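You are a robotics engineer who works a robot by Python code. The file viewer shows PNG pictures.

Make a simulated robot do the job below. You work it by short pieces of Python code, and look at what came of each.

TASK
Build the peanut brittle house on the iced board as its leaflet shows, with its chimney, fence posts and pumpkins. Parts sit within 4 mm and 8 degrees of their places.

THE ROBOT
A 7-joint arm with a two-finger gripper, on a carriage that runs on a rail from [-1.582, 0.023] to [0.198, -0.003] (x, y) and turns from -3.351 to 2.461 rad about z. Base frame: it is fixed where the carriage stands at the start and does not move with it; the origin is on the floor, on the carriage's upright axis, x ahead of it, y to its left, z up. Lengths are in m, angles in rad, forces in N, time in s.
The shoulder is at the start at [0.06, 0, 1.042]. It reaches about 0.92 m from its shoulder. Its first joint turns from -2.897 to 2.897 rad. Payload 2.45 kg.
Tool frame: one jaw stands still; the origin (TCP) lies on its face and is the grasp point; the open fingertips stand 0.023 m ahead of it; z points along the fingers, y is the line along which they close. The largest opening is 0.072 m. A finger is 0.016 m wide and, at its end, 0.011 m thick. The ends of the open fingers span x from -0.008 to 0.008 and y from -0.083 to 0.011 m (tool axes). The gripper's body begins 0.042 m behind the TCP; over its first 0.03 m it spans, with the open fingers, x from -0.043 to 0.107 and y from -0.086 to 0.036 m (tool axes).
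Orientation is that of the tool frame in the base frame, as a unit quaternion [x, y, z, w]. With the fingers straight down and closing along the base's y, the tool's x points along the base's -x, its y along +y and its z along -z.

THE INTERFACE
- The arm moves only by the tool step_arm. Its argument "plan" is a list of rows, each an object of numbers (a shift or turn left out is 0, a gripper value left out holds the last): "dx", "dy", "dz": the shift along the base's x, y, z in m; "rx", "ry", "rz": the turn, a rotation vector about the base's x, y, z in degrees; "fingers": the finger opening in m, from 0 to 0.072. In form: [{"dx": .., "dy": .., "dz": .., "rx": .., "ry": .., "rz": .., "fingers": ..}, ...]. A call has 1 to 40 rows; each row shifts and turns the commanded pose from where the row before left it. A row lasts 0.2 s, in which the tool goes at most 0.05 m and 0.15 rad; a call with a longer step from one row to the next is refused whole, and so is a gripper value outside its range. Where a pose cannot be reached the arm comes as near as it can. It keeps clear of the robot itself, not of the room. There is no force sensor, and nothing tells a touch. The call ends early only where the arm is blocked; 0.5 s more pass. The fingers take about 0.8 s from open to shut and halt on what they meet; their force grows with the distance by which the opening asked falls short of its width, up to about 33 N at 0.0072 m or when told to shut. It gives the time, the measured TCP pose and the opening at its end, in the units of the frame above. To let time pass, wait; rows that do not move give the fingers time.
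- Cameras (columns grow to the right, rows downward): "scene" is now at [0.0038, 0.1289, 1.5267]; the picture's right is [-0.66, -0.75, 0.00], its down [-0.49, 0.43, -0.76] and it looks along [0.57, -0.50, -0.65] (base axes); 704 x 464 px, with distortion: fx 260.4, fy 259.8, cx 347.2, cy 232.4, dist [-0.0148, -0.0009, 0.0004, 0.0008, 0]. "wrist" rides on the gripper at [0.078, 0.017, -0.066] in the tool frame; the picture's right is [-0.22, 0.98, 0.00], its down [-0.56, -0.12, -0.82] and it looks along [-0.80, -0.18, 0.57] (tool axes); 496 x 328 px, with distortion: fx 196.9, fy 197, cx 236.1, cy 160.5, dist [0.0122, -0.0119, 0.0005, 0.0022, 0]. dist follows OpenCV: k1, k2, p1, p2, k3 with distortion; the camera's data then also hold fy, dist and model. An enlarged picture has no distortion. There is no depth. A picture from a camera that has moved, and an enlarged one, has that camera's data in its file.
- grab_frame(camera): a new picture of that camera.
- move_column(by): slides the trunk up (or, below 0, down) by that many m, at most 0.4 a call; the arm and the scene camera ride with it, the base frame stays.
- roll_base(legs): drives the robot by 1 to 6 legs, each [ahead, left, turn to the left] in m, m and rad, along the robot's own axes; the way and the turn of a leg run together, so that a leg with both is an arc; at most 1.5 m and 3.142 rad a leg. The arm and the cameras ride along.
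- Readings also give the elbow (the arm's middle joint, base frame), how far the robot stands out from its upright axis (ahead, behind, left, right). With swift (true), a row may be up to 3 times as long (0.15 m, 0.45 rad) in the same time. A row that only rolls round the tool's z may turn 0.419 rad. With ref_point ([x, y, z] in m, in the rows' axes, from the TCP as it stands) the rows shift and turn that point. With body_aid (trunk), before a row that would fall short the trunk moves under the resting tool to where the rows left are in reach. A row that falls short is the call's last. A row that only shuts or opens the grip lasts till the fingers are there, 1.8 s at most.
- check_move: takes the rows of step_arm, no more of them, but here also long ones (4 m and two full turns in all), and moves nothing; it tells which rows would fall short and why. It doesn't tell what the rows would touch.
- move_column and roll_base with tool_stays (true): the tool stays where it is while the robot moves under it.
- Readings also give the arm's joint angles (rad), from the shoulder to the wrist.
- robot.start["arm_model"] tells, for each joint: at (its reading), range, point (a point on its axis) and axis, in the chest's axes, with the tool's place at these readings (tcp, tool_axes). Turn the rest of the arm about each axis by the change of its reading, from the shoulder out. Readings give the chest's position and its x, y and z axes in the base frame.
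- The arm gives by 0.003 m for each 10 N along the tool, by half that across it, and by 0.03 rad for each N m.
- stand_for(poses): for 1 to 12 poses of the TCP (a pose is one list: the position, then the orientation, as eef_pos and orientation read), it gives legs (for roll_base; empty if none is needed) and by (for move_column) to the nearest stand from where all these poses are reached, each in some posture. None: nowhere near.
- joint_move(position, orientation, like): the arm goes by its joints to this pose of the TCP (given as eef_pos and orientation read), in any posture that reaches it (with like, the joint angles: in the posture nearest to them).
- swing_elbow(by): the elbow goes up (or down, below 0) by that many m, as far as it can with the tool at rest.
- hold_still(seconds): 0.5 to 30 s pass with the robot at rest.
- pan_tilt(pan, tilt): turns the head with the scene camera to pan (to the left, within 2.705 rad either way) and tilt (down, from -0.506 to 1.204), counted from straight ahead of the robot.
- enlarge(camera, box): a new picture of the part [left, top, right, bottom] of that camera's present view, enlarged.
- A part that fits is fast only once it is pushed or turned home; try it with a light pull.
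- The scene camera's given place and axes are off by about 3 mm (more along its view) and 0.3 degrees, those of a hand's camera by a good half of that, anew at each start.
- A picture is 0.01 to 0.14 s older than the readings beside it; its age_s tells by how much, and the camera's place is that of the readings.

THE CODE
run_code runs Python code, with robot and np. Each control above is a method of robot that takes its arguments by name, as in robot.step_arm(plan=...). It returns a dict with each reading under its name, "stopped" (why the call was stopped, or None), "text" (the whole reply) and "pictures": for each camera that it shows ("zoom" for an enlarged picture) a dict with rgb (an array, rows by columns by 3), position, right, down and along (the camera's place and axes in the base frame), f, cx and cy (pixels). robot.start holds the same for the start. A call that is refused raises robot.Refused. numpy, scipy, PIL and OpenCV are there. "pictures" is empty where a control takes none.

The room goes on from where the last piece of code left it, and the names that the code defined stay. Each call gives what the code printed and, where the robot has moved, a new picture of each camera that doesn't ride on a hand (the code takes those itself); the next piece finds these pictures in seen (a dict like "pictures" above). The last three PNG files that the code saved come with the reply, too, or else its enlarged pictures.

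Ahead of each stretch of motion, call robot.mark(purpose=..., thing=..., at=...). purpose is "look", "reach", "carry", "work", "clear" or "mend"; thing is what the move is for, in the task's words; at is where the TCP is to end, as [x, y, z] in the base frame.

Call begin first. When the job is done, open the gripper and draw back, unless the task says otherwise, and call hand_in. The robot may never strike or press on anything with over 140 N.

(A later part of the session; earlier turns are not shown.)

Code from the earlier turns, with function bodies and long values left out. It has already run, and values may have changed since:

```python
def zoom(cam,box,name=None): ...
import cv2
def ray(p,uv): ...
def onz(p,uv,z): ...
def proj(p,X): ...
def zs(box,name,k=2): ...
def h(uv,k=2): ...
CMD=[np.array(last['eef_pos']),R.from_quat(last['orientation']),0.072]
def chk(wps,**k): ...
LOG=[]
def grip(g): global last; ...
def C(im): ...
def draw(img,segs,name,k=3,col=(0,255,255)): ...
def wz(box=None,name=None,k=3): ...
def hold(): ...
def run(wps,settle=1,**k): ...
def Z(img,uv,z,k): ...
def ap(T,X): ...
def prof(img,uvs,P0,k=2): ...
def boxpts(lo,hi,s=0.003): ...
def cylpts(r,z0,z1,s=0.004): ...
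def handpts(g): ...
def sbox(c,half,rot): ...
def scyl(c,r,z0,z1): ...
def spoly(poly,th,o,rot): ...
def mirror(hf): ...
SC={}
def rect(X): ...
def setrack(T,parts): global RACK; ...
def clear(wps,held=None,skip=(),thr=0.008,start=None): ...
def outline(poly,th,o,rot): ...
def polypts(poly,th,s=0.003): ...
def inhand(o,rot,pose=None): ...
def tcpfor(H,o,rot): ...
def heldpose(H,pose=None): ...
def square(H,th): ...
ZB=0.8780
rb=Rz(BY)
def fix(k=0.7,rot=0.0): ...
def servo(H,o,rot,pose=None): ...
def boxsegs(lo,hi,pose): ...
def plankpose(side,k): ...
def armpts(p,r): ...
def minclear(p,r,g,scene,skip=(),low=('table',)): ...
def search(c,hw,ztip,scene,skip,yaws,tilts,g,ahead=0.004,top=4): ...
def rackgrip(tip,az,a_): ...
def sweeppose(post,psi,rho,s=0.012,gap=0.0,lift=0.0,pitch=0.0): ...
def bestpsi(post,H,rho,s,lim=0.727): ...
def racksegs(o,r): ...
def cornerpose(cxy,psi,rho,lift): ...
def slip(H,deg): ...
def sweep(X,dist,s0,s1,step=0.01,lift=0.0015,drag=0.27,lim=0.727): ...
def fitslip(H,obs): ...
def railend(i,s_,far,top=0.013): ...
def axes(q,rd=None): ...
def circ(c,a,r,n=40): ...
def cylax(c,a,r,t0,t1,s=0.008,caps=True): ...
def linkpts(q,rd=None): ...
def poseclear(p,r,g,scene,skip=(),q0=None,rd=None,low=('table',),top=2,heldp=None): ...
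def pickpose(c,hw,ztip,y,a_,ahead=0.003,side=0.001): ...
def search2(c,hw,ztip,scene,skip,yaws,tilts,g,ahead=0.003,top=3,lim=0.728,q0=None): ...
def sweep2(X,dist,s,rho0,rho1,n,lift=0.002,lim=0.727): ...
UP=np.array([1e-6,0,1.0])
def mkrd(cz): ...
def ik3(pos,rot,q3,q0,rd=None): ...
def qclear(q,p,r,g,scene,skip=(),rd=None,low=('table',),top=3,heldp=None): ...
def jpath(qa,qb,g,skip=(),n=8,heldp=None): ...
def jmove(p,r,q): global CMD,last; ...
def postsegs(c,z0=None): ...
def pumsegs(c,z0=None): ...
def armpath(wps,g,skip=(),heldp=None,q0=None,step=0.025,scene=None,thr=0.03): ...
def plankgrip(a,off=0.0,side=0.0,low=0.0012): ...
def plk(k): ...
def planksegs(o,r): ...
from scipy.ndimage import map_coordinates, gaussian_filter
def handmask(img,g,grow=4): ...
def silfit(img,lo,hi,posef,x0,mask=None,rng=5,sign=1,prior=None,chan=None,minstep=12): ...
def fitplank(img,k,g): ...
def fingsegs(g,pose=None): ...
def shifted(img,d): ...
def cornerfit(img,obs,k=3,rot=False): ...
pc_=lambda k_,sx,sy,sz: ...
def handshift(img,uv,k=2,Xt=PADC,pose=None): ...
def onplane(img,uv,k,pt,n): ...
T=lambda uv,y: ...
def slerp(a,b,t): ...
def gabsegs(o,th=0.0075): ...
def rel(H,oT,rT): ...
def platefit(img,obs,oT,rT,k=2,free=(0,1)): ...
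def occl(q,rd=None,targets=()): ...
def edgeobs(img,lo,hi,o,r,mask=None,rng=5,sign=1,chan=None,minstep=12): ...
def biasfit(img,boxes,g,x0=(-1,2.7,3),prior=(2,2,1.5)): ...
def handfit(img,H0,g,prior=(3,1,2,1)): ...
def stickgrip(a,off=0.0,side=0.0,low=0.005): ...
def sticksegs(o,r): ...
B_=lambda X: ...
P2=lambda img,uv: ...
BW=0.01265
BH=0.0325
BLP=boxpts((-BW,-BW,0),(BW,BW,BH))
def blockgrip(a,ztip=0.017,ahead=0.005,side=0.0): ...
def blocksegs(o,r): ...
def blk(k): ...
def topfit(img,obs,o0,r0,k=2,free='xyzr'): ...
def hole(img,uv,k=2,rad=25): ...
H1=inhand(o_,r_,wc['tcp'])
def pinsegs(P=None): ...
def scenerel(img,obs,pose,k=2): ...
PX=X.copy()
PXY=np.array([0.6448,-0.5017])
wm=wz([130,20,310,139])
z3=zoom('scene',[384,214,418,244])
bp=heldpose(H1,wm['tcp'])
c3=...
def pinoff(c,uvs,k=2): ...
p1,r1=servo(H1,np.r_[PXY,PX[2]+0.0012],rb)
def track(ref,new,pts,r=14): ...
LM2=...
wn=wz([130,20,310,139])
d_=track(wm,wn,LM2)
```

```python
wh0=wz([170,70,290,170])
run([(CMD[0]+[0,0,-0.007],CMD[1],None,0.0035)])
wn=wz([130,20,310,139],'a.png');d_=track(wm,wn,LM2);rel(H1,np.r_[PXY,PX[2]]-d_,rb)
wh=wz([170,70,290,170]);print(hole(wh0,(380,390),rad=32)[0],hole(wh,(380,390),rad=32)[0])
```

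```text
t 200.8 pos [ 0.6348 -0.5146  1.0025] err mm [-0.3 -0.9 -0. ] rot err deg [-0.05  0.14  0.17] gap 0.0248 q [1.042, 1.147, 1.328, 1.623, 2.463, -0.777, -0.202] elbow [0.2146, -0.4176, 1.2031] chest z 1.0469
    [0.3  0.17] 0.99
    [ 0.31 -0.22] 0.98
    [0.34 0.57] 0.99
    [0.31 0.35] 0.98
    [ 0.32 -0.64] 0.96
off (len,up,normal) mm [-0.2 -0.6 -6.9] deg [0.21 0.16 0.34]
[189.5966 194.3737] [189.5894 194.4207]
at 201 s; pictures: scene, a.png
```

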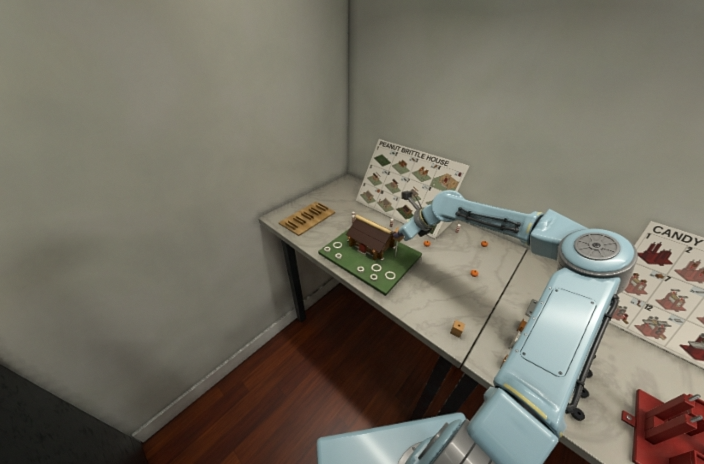

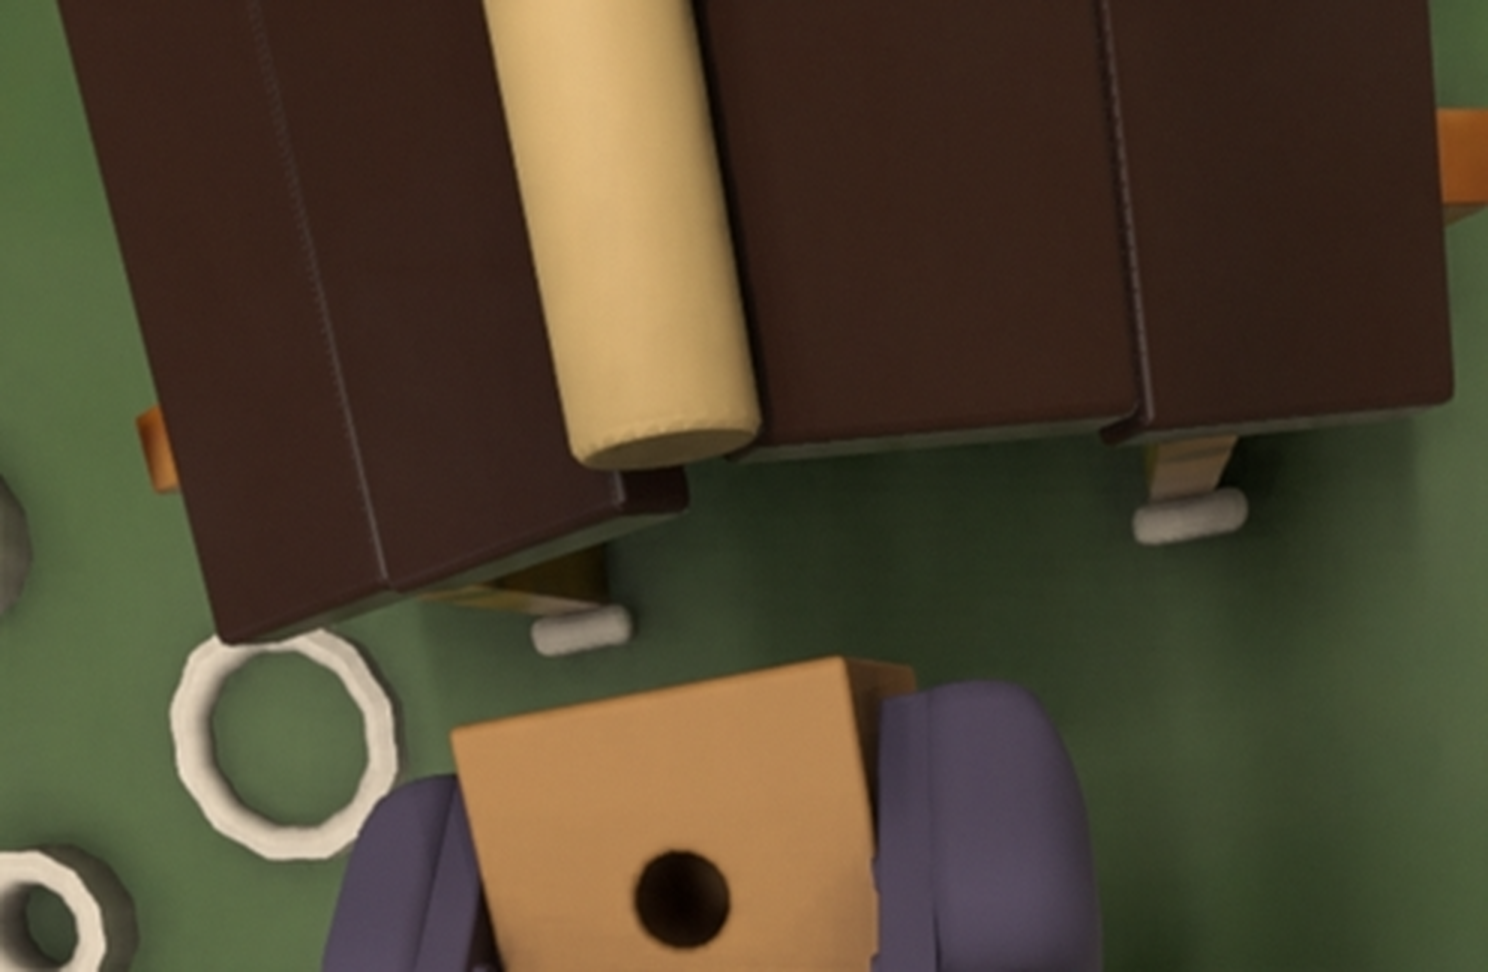

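```python
run([(CMD[0]+[0.0001,0.0005,-0.008],CMD[1],None,0.008),(CMD[0]+[0.0001,0.0006,-0.034],CMD[1],None,0.013)])
rel(H1,np.r_[PXY,ZB+0.0015],rb)
wh=wz([170,70,290,170]);draw(wh,blocksegs(*heldpose(H1))+[circ(np.r_[PXY,PX[2]],UP,0.0016)],'a.png',k=3)
```

```text
t 202.2 pos [ 0.6357 -0.513   0.968 ] err mm [ 0.5  0.  -0.6] rot err deg [-0.23  0.25  0.11] gap 0.0248 q [1.03, 1.182, 1.279, 1.646, 2.393, -0.707, -0.206] elbow [0.2194, -0.4195, 1.188] chest z 1.0469
off (len,up,normal) mm [ 0.3  0.8 55. ] deg [0.03 0.27 0.29]
at 202 s; pictures: scene, a.png
```

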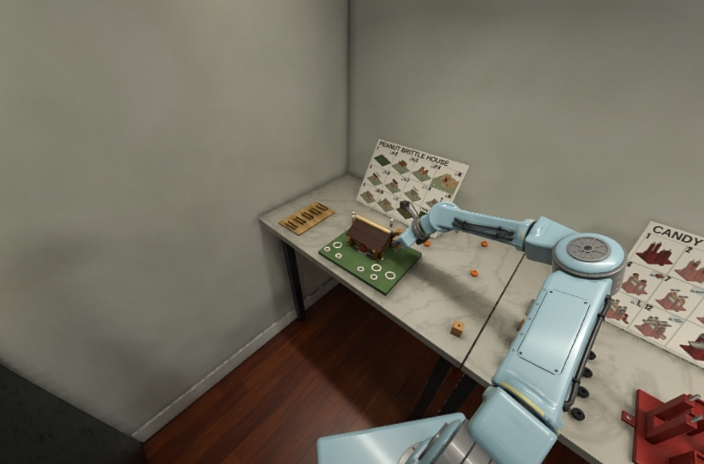

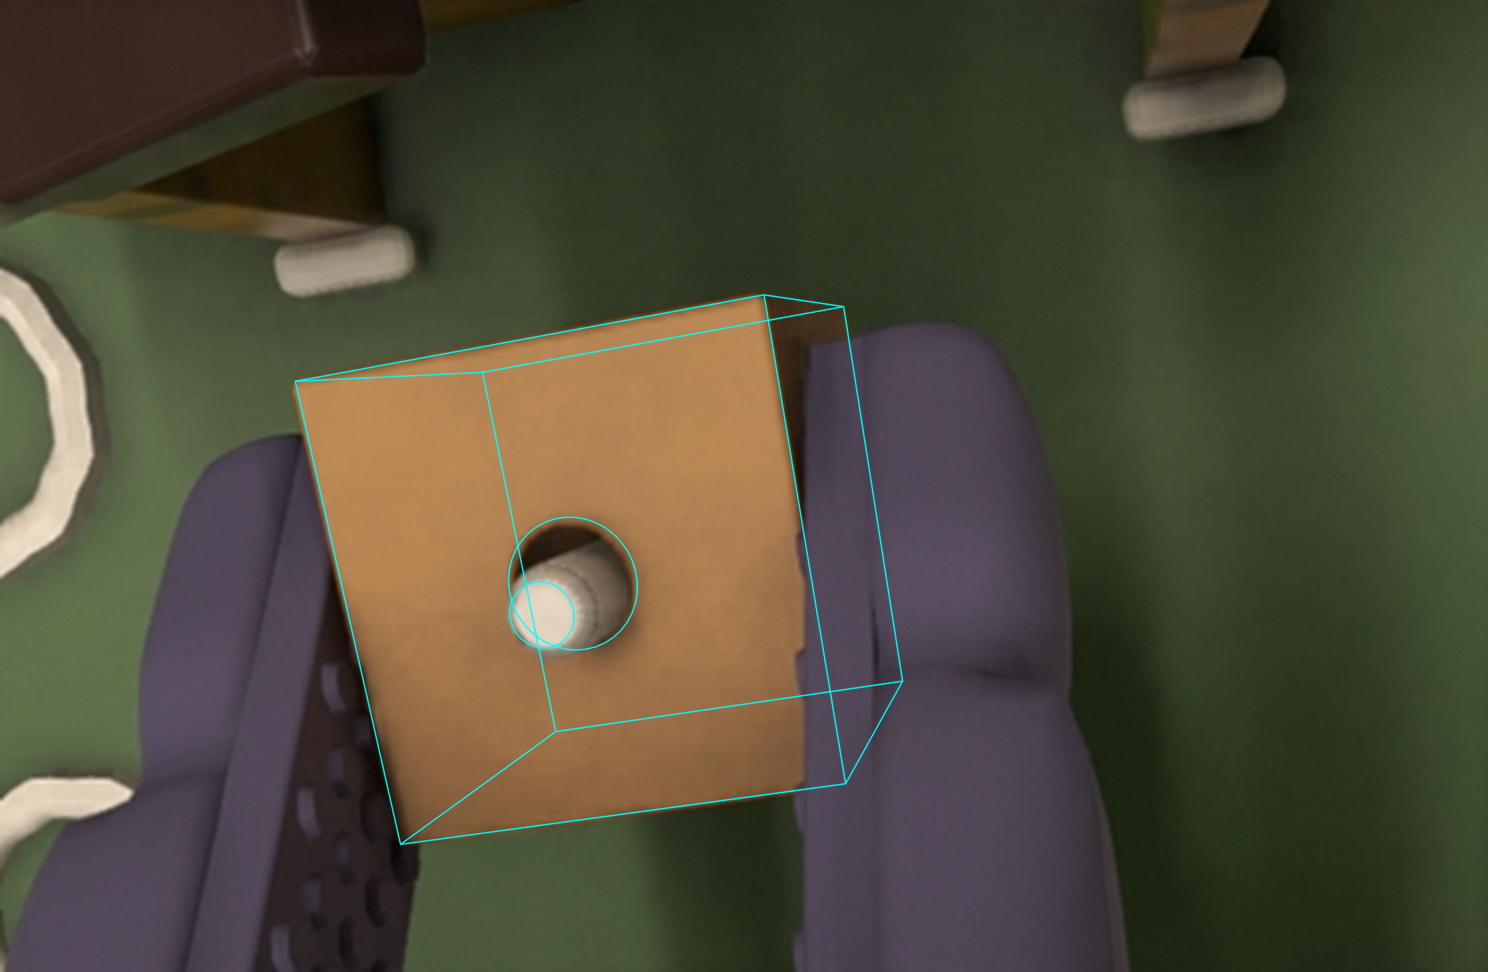

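```python
run([(CMD[0]+[-0.0003,-0.0005,-0.02],CMD[1],None,0.02),(CMD[0]+[-0.0003,-0.0005,-0.048],CMD[1],None,0.014),(CMD[0]+[-0.0003,-0.0005,-0.0548],CMD[1],None,0.007)])
rel(H1,np.r_[PXY,ZB],rb)
wh=wz([130,40,310,159]);draw(wh,blocksegs(*heldpose(H1))+[circ(np.r_[PXY,PX[2]],UP,0.0016)],'a.png',k=3)
z3=zoom('scene',[378,228,418,262]);draw(z3,[circ(np.r_[PXY,ZB],UP,0.0024)]+blocksegs(np.r_[PXY,ZB],rb),'b.png',k=2)
```

```text
t 203.5 pos [ 0.6351 -0.5136  0.9145] err mm [ 0.2 -0.   0.7] rot err deg [-0.11  0.18  0.21] gap 0.0248 q [1.012, 1.251, 1.208, 1.658, 2.299, -0.616, -0.222] elbow [0.223, -0.4314, 1.1626] chest z 1.0469
off (len,up,normal) mm [-0.2  0.3  3. ] deg [0.15 0.2  0.39]
at 204 s; pictures: scene, a.png, b.png
```

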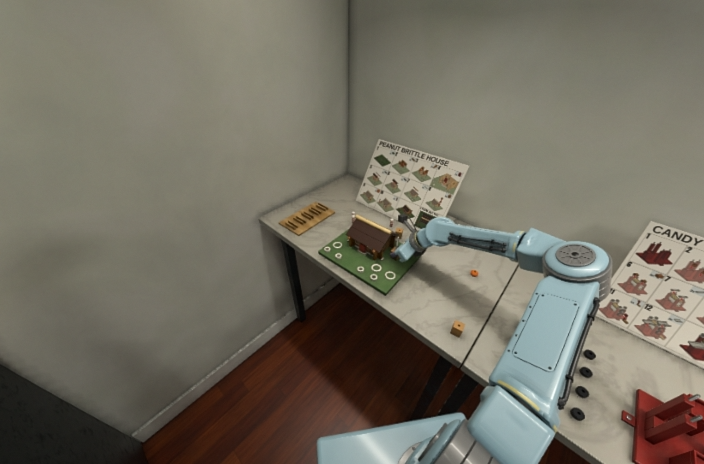

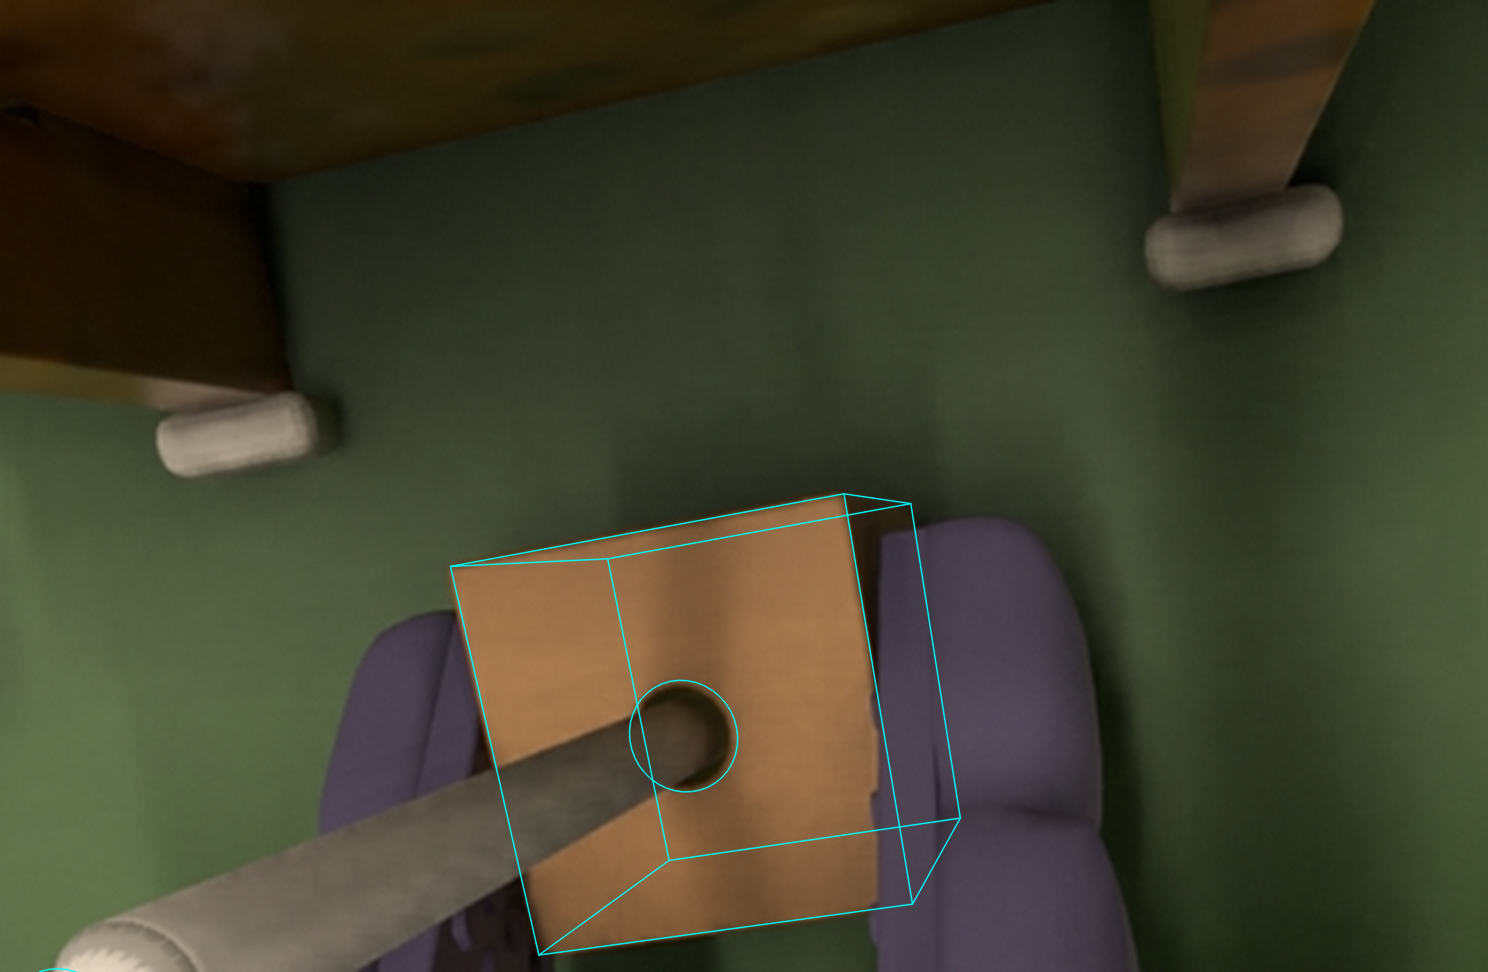

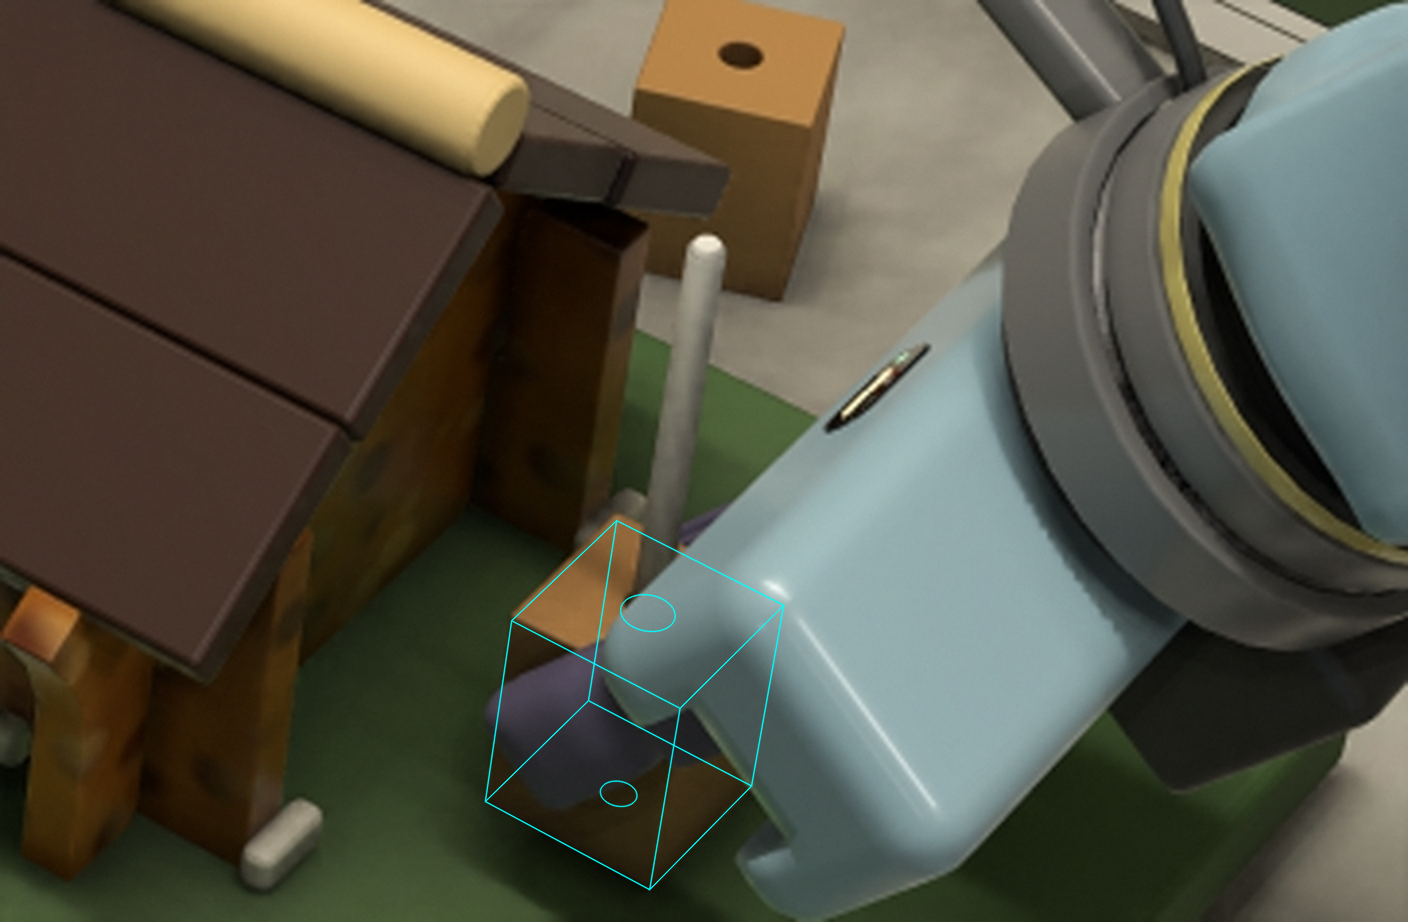

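```python
run([(CMD[0]+[0,0,-0.0017],CMD[1])])
rel(H1,np.r_[PXY,ZB],rb)
del SC['b2'];SC['c1']=sbox(np.r_[PXY,ZB+BH/2],(BW,BW,BH/2),rb)
ob1,rb1=blk('b1')
for a in (50,60,70):
    H=blockgrip(a,0.016,0.005);pP,rP=tcpfor(H,ob1,rb1);p0,r0=CMD[0],CMD[1];ey=r0.apply([0,1,0])
    wps=[(p0+ey*0.003,r0,0.038),(p0+ey*0.004+rb.apply([-0.035,0,0.012]),r0),((p0+pP)/2+[0,0,0.045],slerp(r0,rP,0.5)),(pP+[0.015,-0.01,0.04]+rP.apply([0,0.005,0]),rP),(pP+[0,0,0.028]+rP.apply([0,0.005,0]),rP),(pP,rP)]
    print(a);clear(wps,thr=0.012,skip=('table',));q=armpath(wps,0.038);print(np.round(axes(q)[0][3],3));chk(wps)
```

```text
t 204.0 pos [ 0.6349 -0.514   0.915 ] err mm [ 0.  -0.4  3. ] rot err deg [-0.09 -0.1   0.17] gap 0.0248 q [1.014, 1.253, 1.21, 1.658, 2.297, -0.613, -0.223] elbow [0.2218, -0.43, 1.1619] chest z 1.047
off (len,up,normal) mm [-0.3 -0.1  3.6] deg [ 0.16 -0.08  0.35]
50
clearance [(('fix', 'b1'), (-0.0001, '62/62')), (('fix', 'c1'), (0.0018, '1/62')), (('mov', 'b1'), (0.0087, '58/62')), (('box', 'other'), (0.0093, '62/62')), (('mov', 'c1'), (0.0103, '5/62')), (('fix', 'board'), (0.0105, '1/62')), (('mov', 'board'), (0.0107, '1/62'))]
arm [] end q [ 1.8   1.3   1.33  2.31  2.26 -0.7  -0.52] ik err 0.0
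[-0.051 -0.309  1.148]
12 rows; max wrist dist 0.5548 every row is in reach
60
clearance [(('fix', 'b1'), (-0.0001, '62/62')), (('fix', 'c1'), (0.0018, '1/62')), (('mov', 'b1'), (0.0087, '58/62')), (('mov', 'c1'), (0.0103, '5/62')), (('fix', 'board'), (0.0105, '1/62')), (('mov', 'board'), (0.0107, '1/62'))]
arm [] end q [ 1.7   1.14  1.27  2.32  2.21 -0.69 -0.4 ] ik err 0.0
[-0.009 -0.321  1.208]
12 rows; max wrist dist 0.5548 every row is in reach
70
clearance [(('fix', 'b1'), (-0.0, '60/60')), (('fix', 'c1'), (0.0018, '1/60')), (('mov', 'b1'), (0.009, '56/60')), (('mov', 'c1'), (0.0103, '5/60')), (('fix', 'board'), (0.0105, '1/60')), (('mov', 'board'), (0.0107, '1/60'))]
arm [] end q [ 1.59  1.    1.2   2.33  2.18 -0.71 -0.28] ik err 0.0
[ 0.039 -0.328  1.256]
12 rows; max wrist dist 0.5548 every row is in reach
at 204 s; pictures: scene
```

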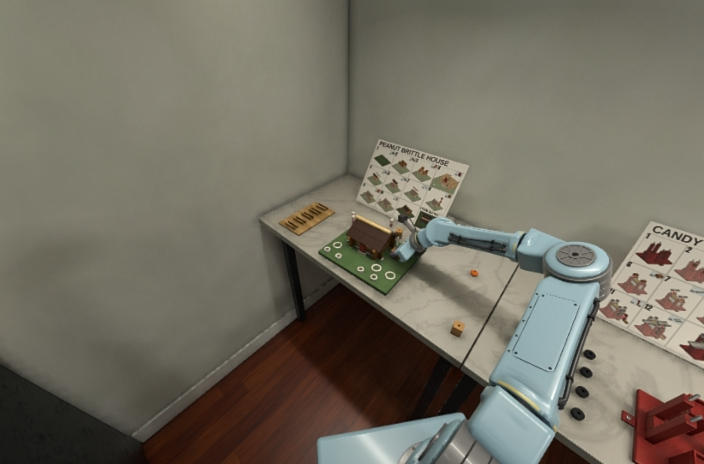

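```python
H=blockgrip(60,0.016,0.005);pP,rP=tcpfor(H,ob1,rb1);p0,r0=CMD[0]+[0,0,0.003],CMD[1];ey=r0.apply([0,1,0])
robot.mark(purpose='clear',thing='chimney block',at=[float(v) for v in p0+ey*0.004+rb.apply([-0.035,0,0.012])])
run([(p0,r0,0.038),(p0,r0),(p0+ey*0.003,r0),(p0+ey*0.004+rb.apply([-0.035,0,0.012]),r0,None,0.02)],settle=0)
w1=wz(None,'a.png')
robot.mark(purpose='reach',thing='chimney block',at=[float(v) for v in pP])
run([((p0+pP)/2+[0,0,0.045],slerp(r0,rP,0.5)),(pP+[0.02,-0.012,0.048]+rP.apply([0,0.005,0]),rP),(pP+[0,0,0.033]+rP.apply([0,0.005,0]),rP)])
wbz=wz([170,70,290,170]);draw(wbz,blocksegs(ob1,rb1),'b.png',k=2)
z3=zs([370,215,440,275],'c.png')
```

```text
t 205.5 pos [ 0.6005 -0.5177  0.927 ] err mm [ 0.5  0.9 -0. ] rot err deg [-0.13 -0.09  0.22] gap 0.0382 q [1.103, 1.237, 1.246, 1.714, 2.325, -0.641, -0.255] elbow [0.1877, -0.427, 1.1676] chest z 1.0469
t 207.7 pos [ 0.3578 -0.3975  0.9315] err mm [ 1.8  0.7 -0.2] rot err deg [ 0.02 -0.06  0.09] gap 0.0382 q [1.728, 1.093, 1.354, 2.297, 2.354, -0.752, -0.447] elbow [-0.0087, -0.3119, 1.2254] chest z 1.0469
at 208 s; pictures: scene, a.png, b.png, c.png
```

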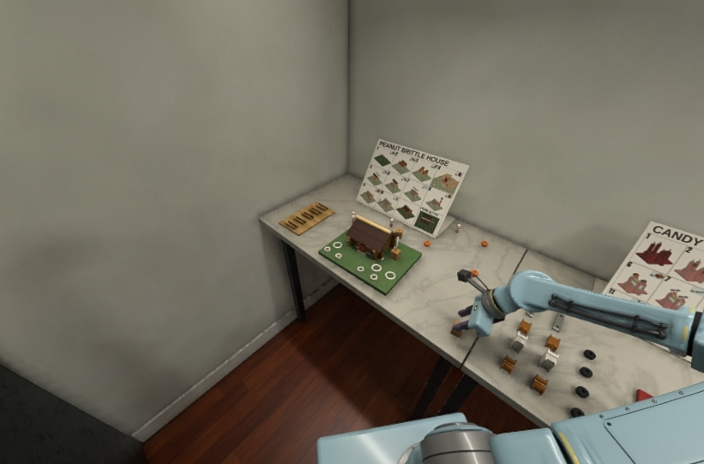

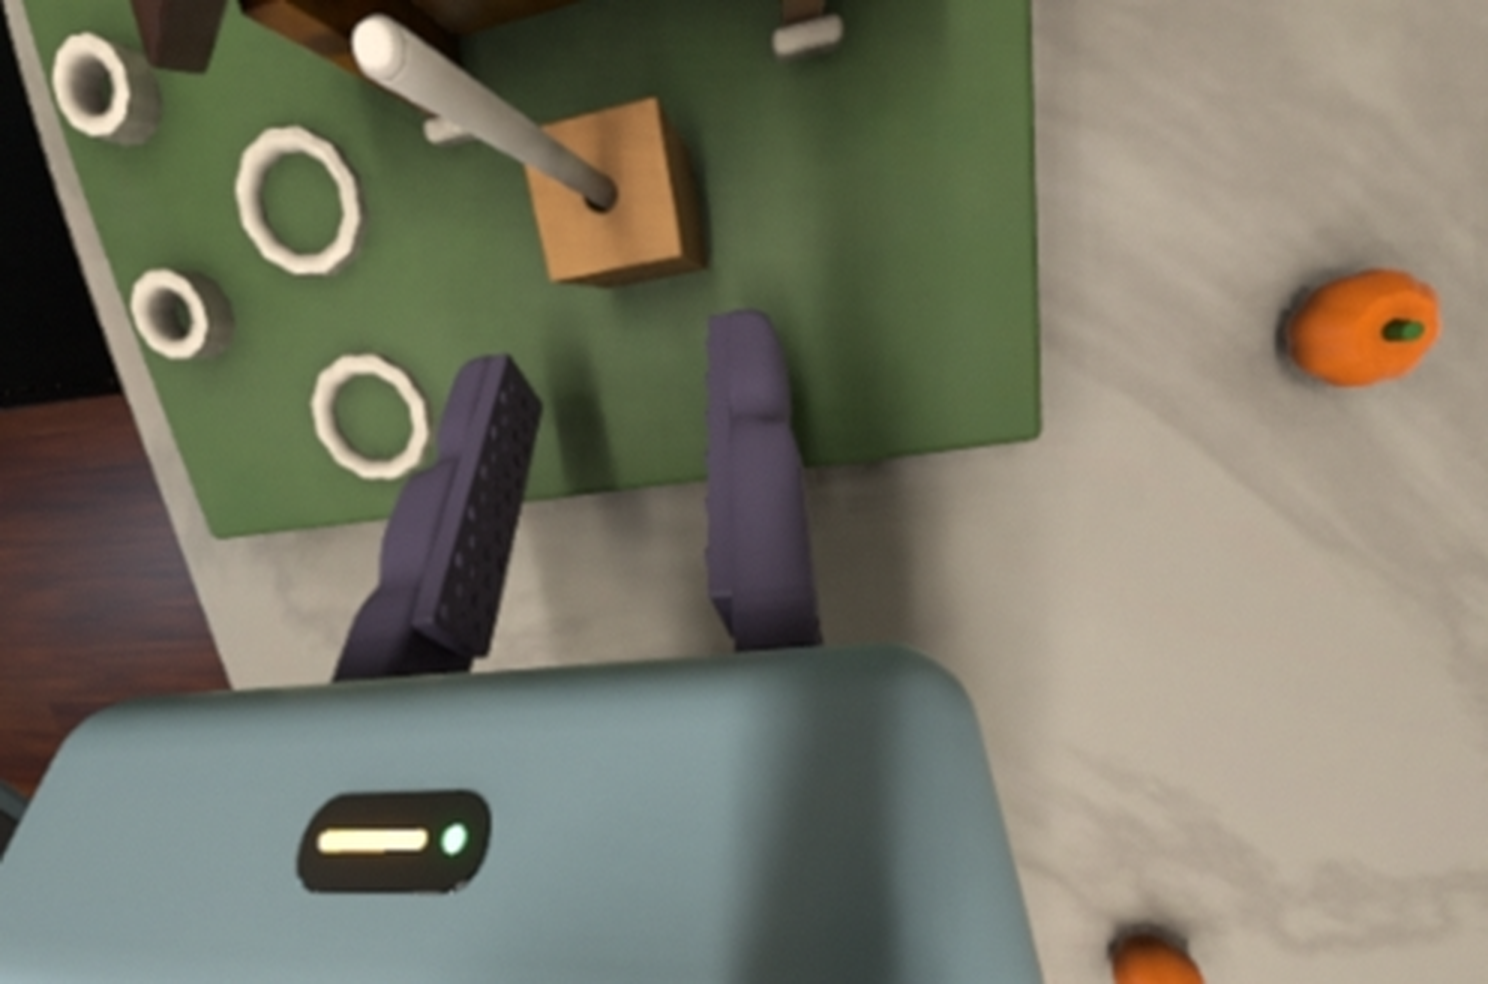

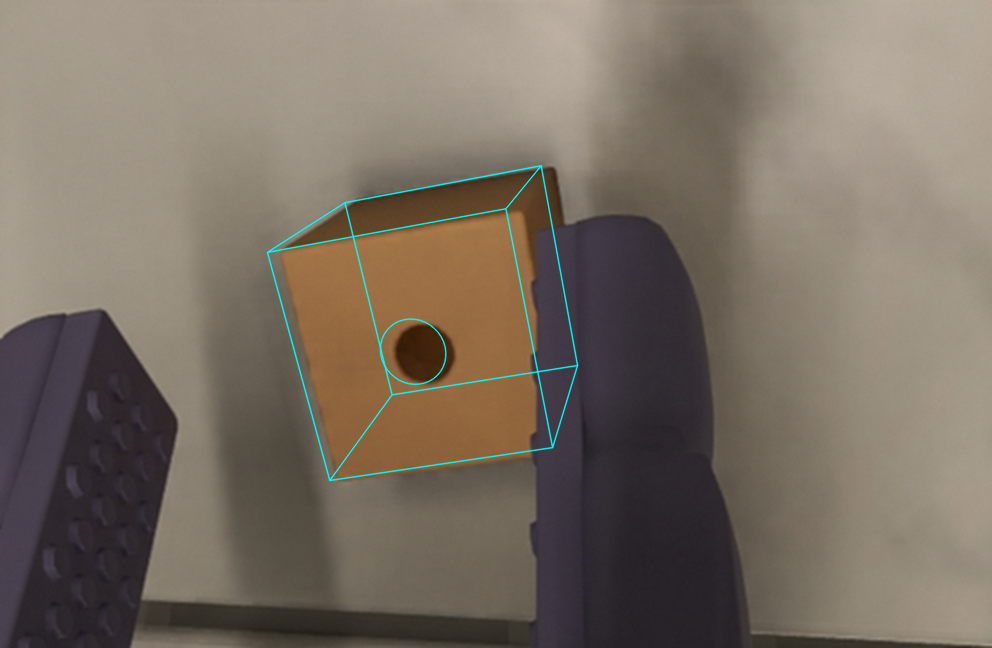

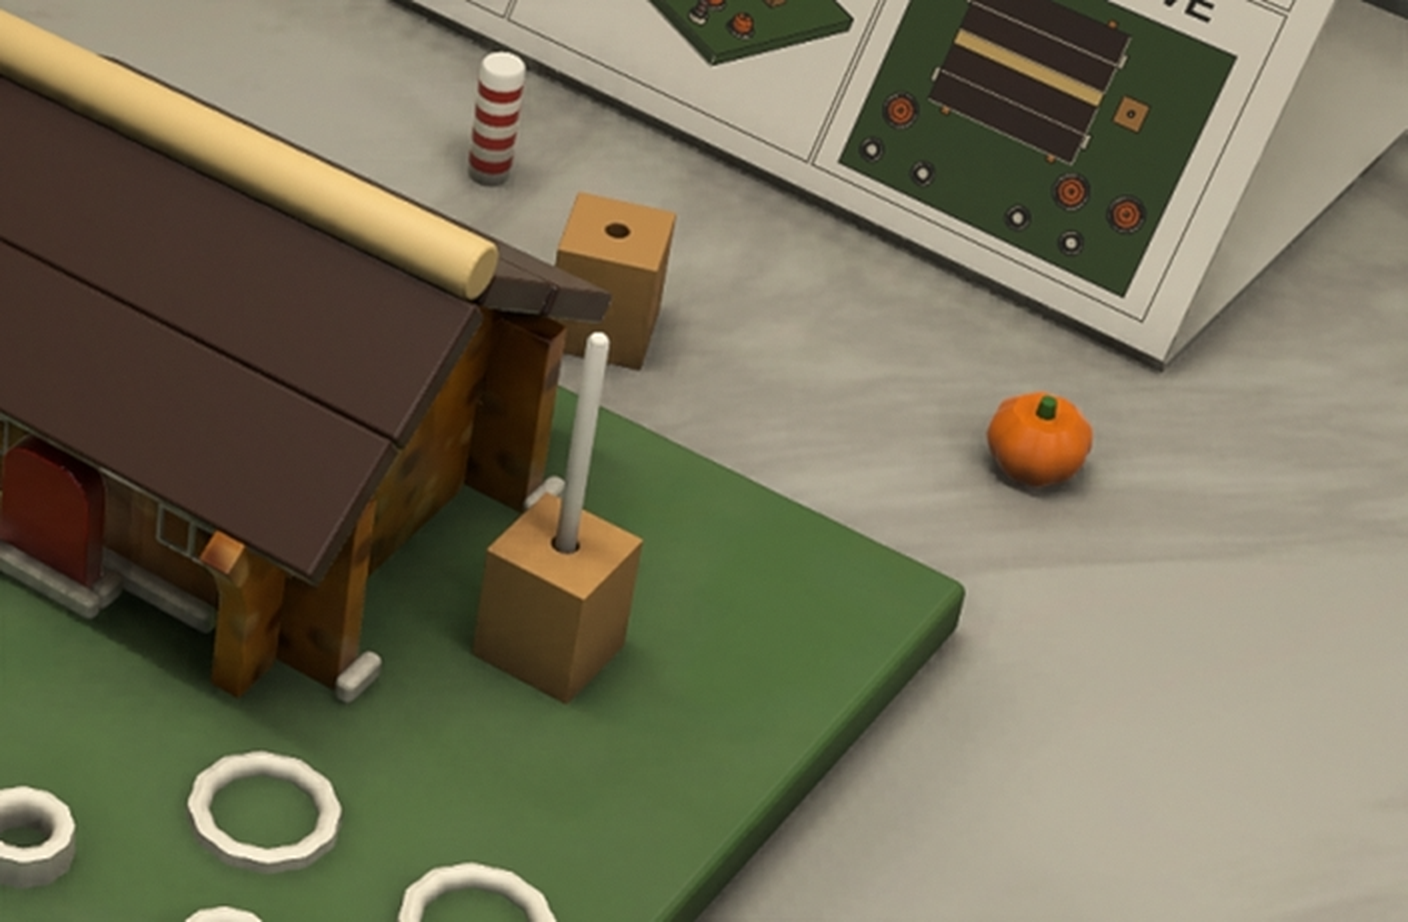

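```python
ob,rb_=topfit(wbz,[((1,1,1),(278.5,251.5)),((1,-1,1),(523,208.5)),((-1,1,1),(337,483)),((0,0,1),tuple(hole(wbz,(425,353))[0]*2+0.5)),((1,-1,0),(555,166))],ob1,rb1)
pP,rP=tcpfor(H,ob,rb_)
ey=rP.apply([0,1,0]);off=np.array([-0.0005,0.0,-0.0003])
run([(pP+off+[0,0,0.012]+ey*0.003,rP),(pP+off+ey*0.0008,rP)])
H1=inhand(ob,rb_);print('in hand',np.round(H1[0]*1000,1),np.round(H[0]*1000,1),np.round((H1[1]*H[1].inv()).as_rotvec(degrees=True),2))
if -0.0155<H1[0][1]<-0.0115:
    grip(0.0205)
wc=wz([170,70,290,170]);H1=square(inhand(ob,rb_),2*BW-0.0016);draw(wc,blocksegs(*heldpose(H1)),'a.png',k=2);print(np.round(H1[0]*1000,1))
```

```text
topfit {'x': np.float64(0.39), 'y': np.float64(-1.76), 'z': np.float64(2.24), 'r': np.float64(-0.8)} res [-0.3 -0.6 -0.4  0.5  0.3  0.   0.4  0.3 -0.1 -0.2]
t 208.5 pos [ 0.355  -0.3949  0.9009] err mm [0.1 0.9 0.3] rot err deg [ 0.1  -0.11  0.06] gap 0.0382 q [1.705, 1.124, 1.274, 2.318, 2.227, -0.682, -0.405] elbow [-0.0081, -0.3199, 1.2131] chest z 1.0467
in hand [-12.2 -12.4  34.4] [-12.3 -12.7  34.4] [-0.1  -0.12  0.02]
gap 0.0247 err mm [-0.   1.   0.4] rot err deg [ 0.06 -0.09  0.05] None
[-12.1 -11.8  34.6]
at 209 s; pictures: scene, a.png
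```

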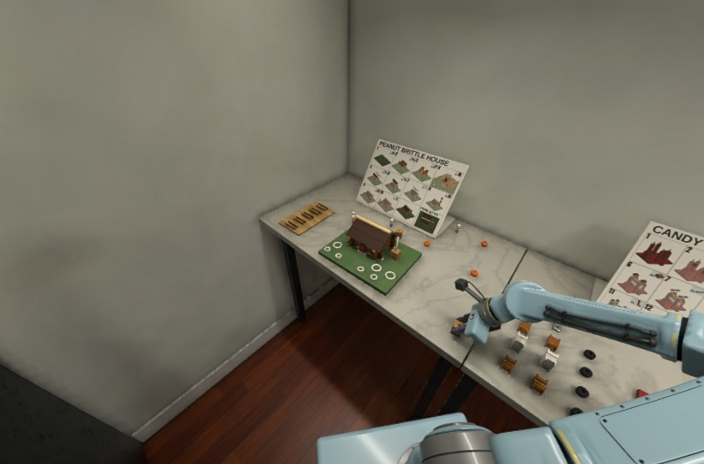

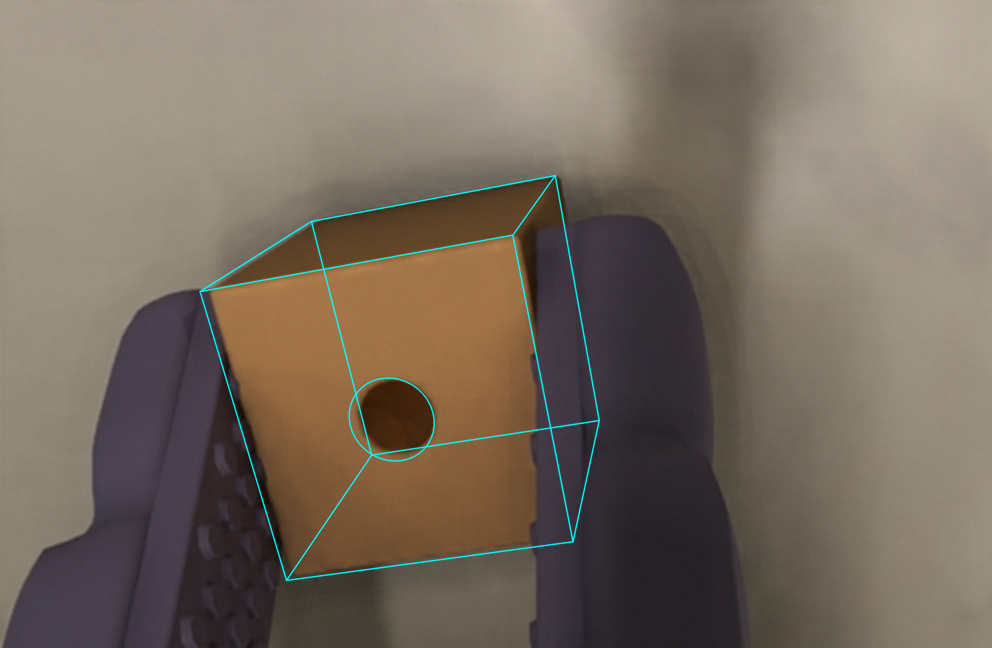

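```python
o_,r_=heldpose(H1,wc['tcp'])
o_,r_=topfit(wc,[((1,1,1),(209,289.5)),((1,-1,1),(518,233.5)),((0,0,1),tuple(hole(wc,(397,416),rad=32)[0]*2+0.5)),((1,-1,0),(559,175)),((-1,1,1),(292,575))],o_,r_)
H1=inhand(o_,r_,wc['tcp']);print(np.round(H1[0]*1000,1))
del SC['b1']
pL,rL=tcpfor(H1,np.r_[PXY,PX[2]+0.007]-rb.apply([0.016,0,0]),rb)
p0,r0=CMD[0],CMD[1]
wps=[(p0+[0.005,0,0.03],r0),(p0+(pL-p0)*0.3+[0,0,0.05],slerp(r0,rL,0.3),None,0.045),(p0+(pL-p0)*0.8+[0,0,0.022],slerp(r0,rL,0.9),None,0.045),(pL+[0,0,0.002]-rb.apply([0.012,0,0]),rL),(pL,rL)]
hp=H1[1].apply(BLP)+H1[0]
clear(wps,held=(hp,0.025),skip=('table',),thr=0.02);armpath(wps,0.025)
robot.mark(purpose='carry',thing='chimney block',at=[float(v) for v in tcpfor(H1,np.r_[PXY,ZB+BH],rb)[0]])
run(wps)
wf_=wz([205,75,285,128]);draw(wf_,[circ(np.r_[PXY,PX[2]],UP,0.0016)]+blocksegs(*heldpose(H1)),'a.png',k=3)
z2=zoom('scene',[388,218,422,248]);draw(z2,[],'b.png',k=2)
wl=wz([130,20,310,139],'c.png')
```

```text
topfit {'x': np.float64(-0.14), 'y': np.float64(-0.22), 'z': np.float64(-1.28), 'r': np.float64(-0.16)} res [-0.3 -0.3 -0.   0.2  0.3  0.1 -0.2  0.   0.2 -0. ]
[-12.9 -11.7  35.6]
clearance [(('held', 'pin'), (0.007, '60/60'))]
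arm [] end q [ 1.    1.04  1.27  1.57  2.58 -0.95 -0.16] ik err 0.0
t 212.0 pos [ 0.6209 -0.5138  1.0212] err mm [-1.6  0.2  0.8] rot err deg [-0.04 -0.17  0.25] gap 0.0247 q [0.998, 1.03, 1.257, 1.574, 2.602, -0.941, -0.182] elbow [0.2345, -0.3969, 1.2479] chest z 1.0467
at 212 s; pictures: scene, a.png, b.png, c.png
```

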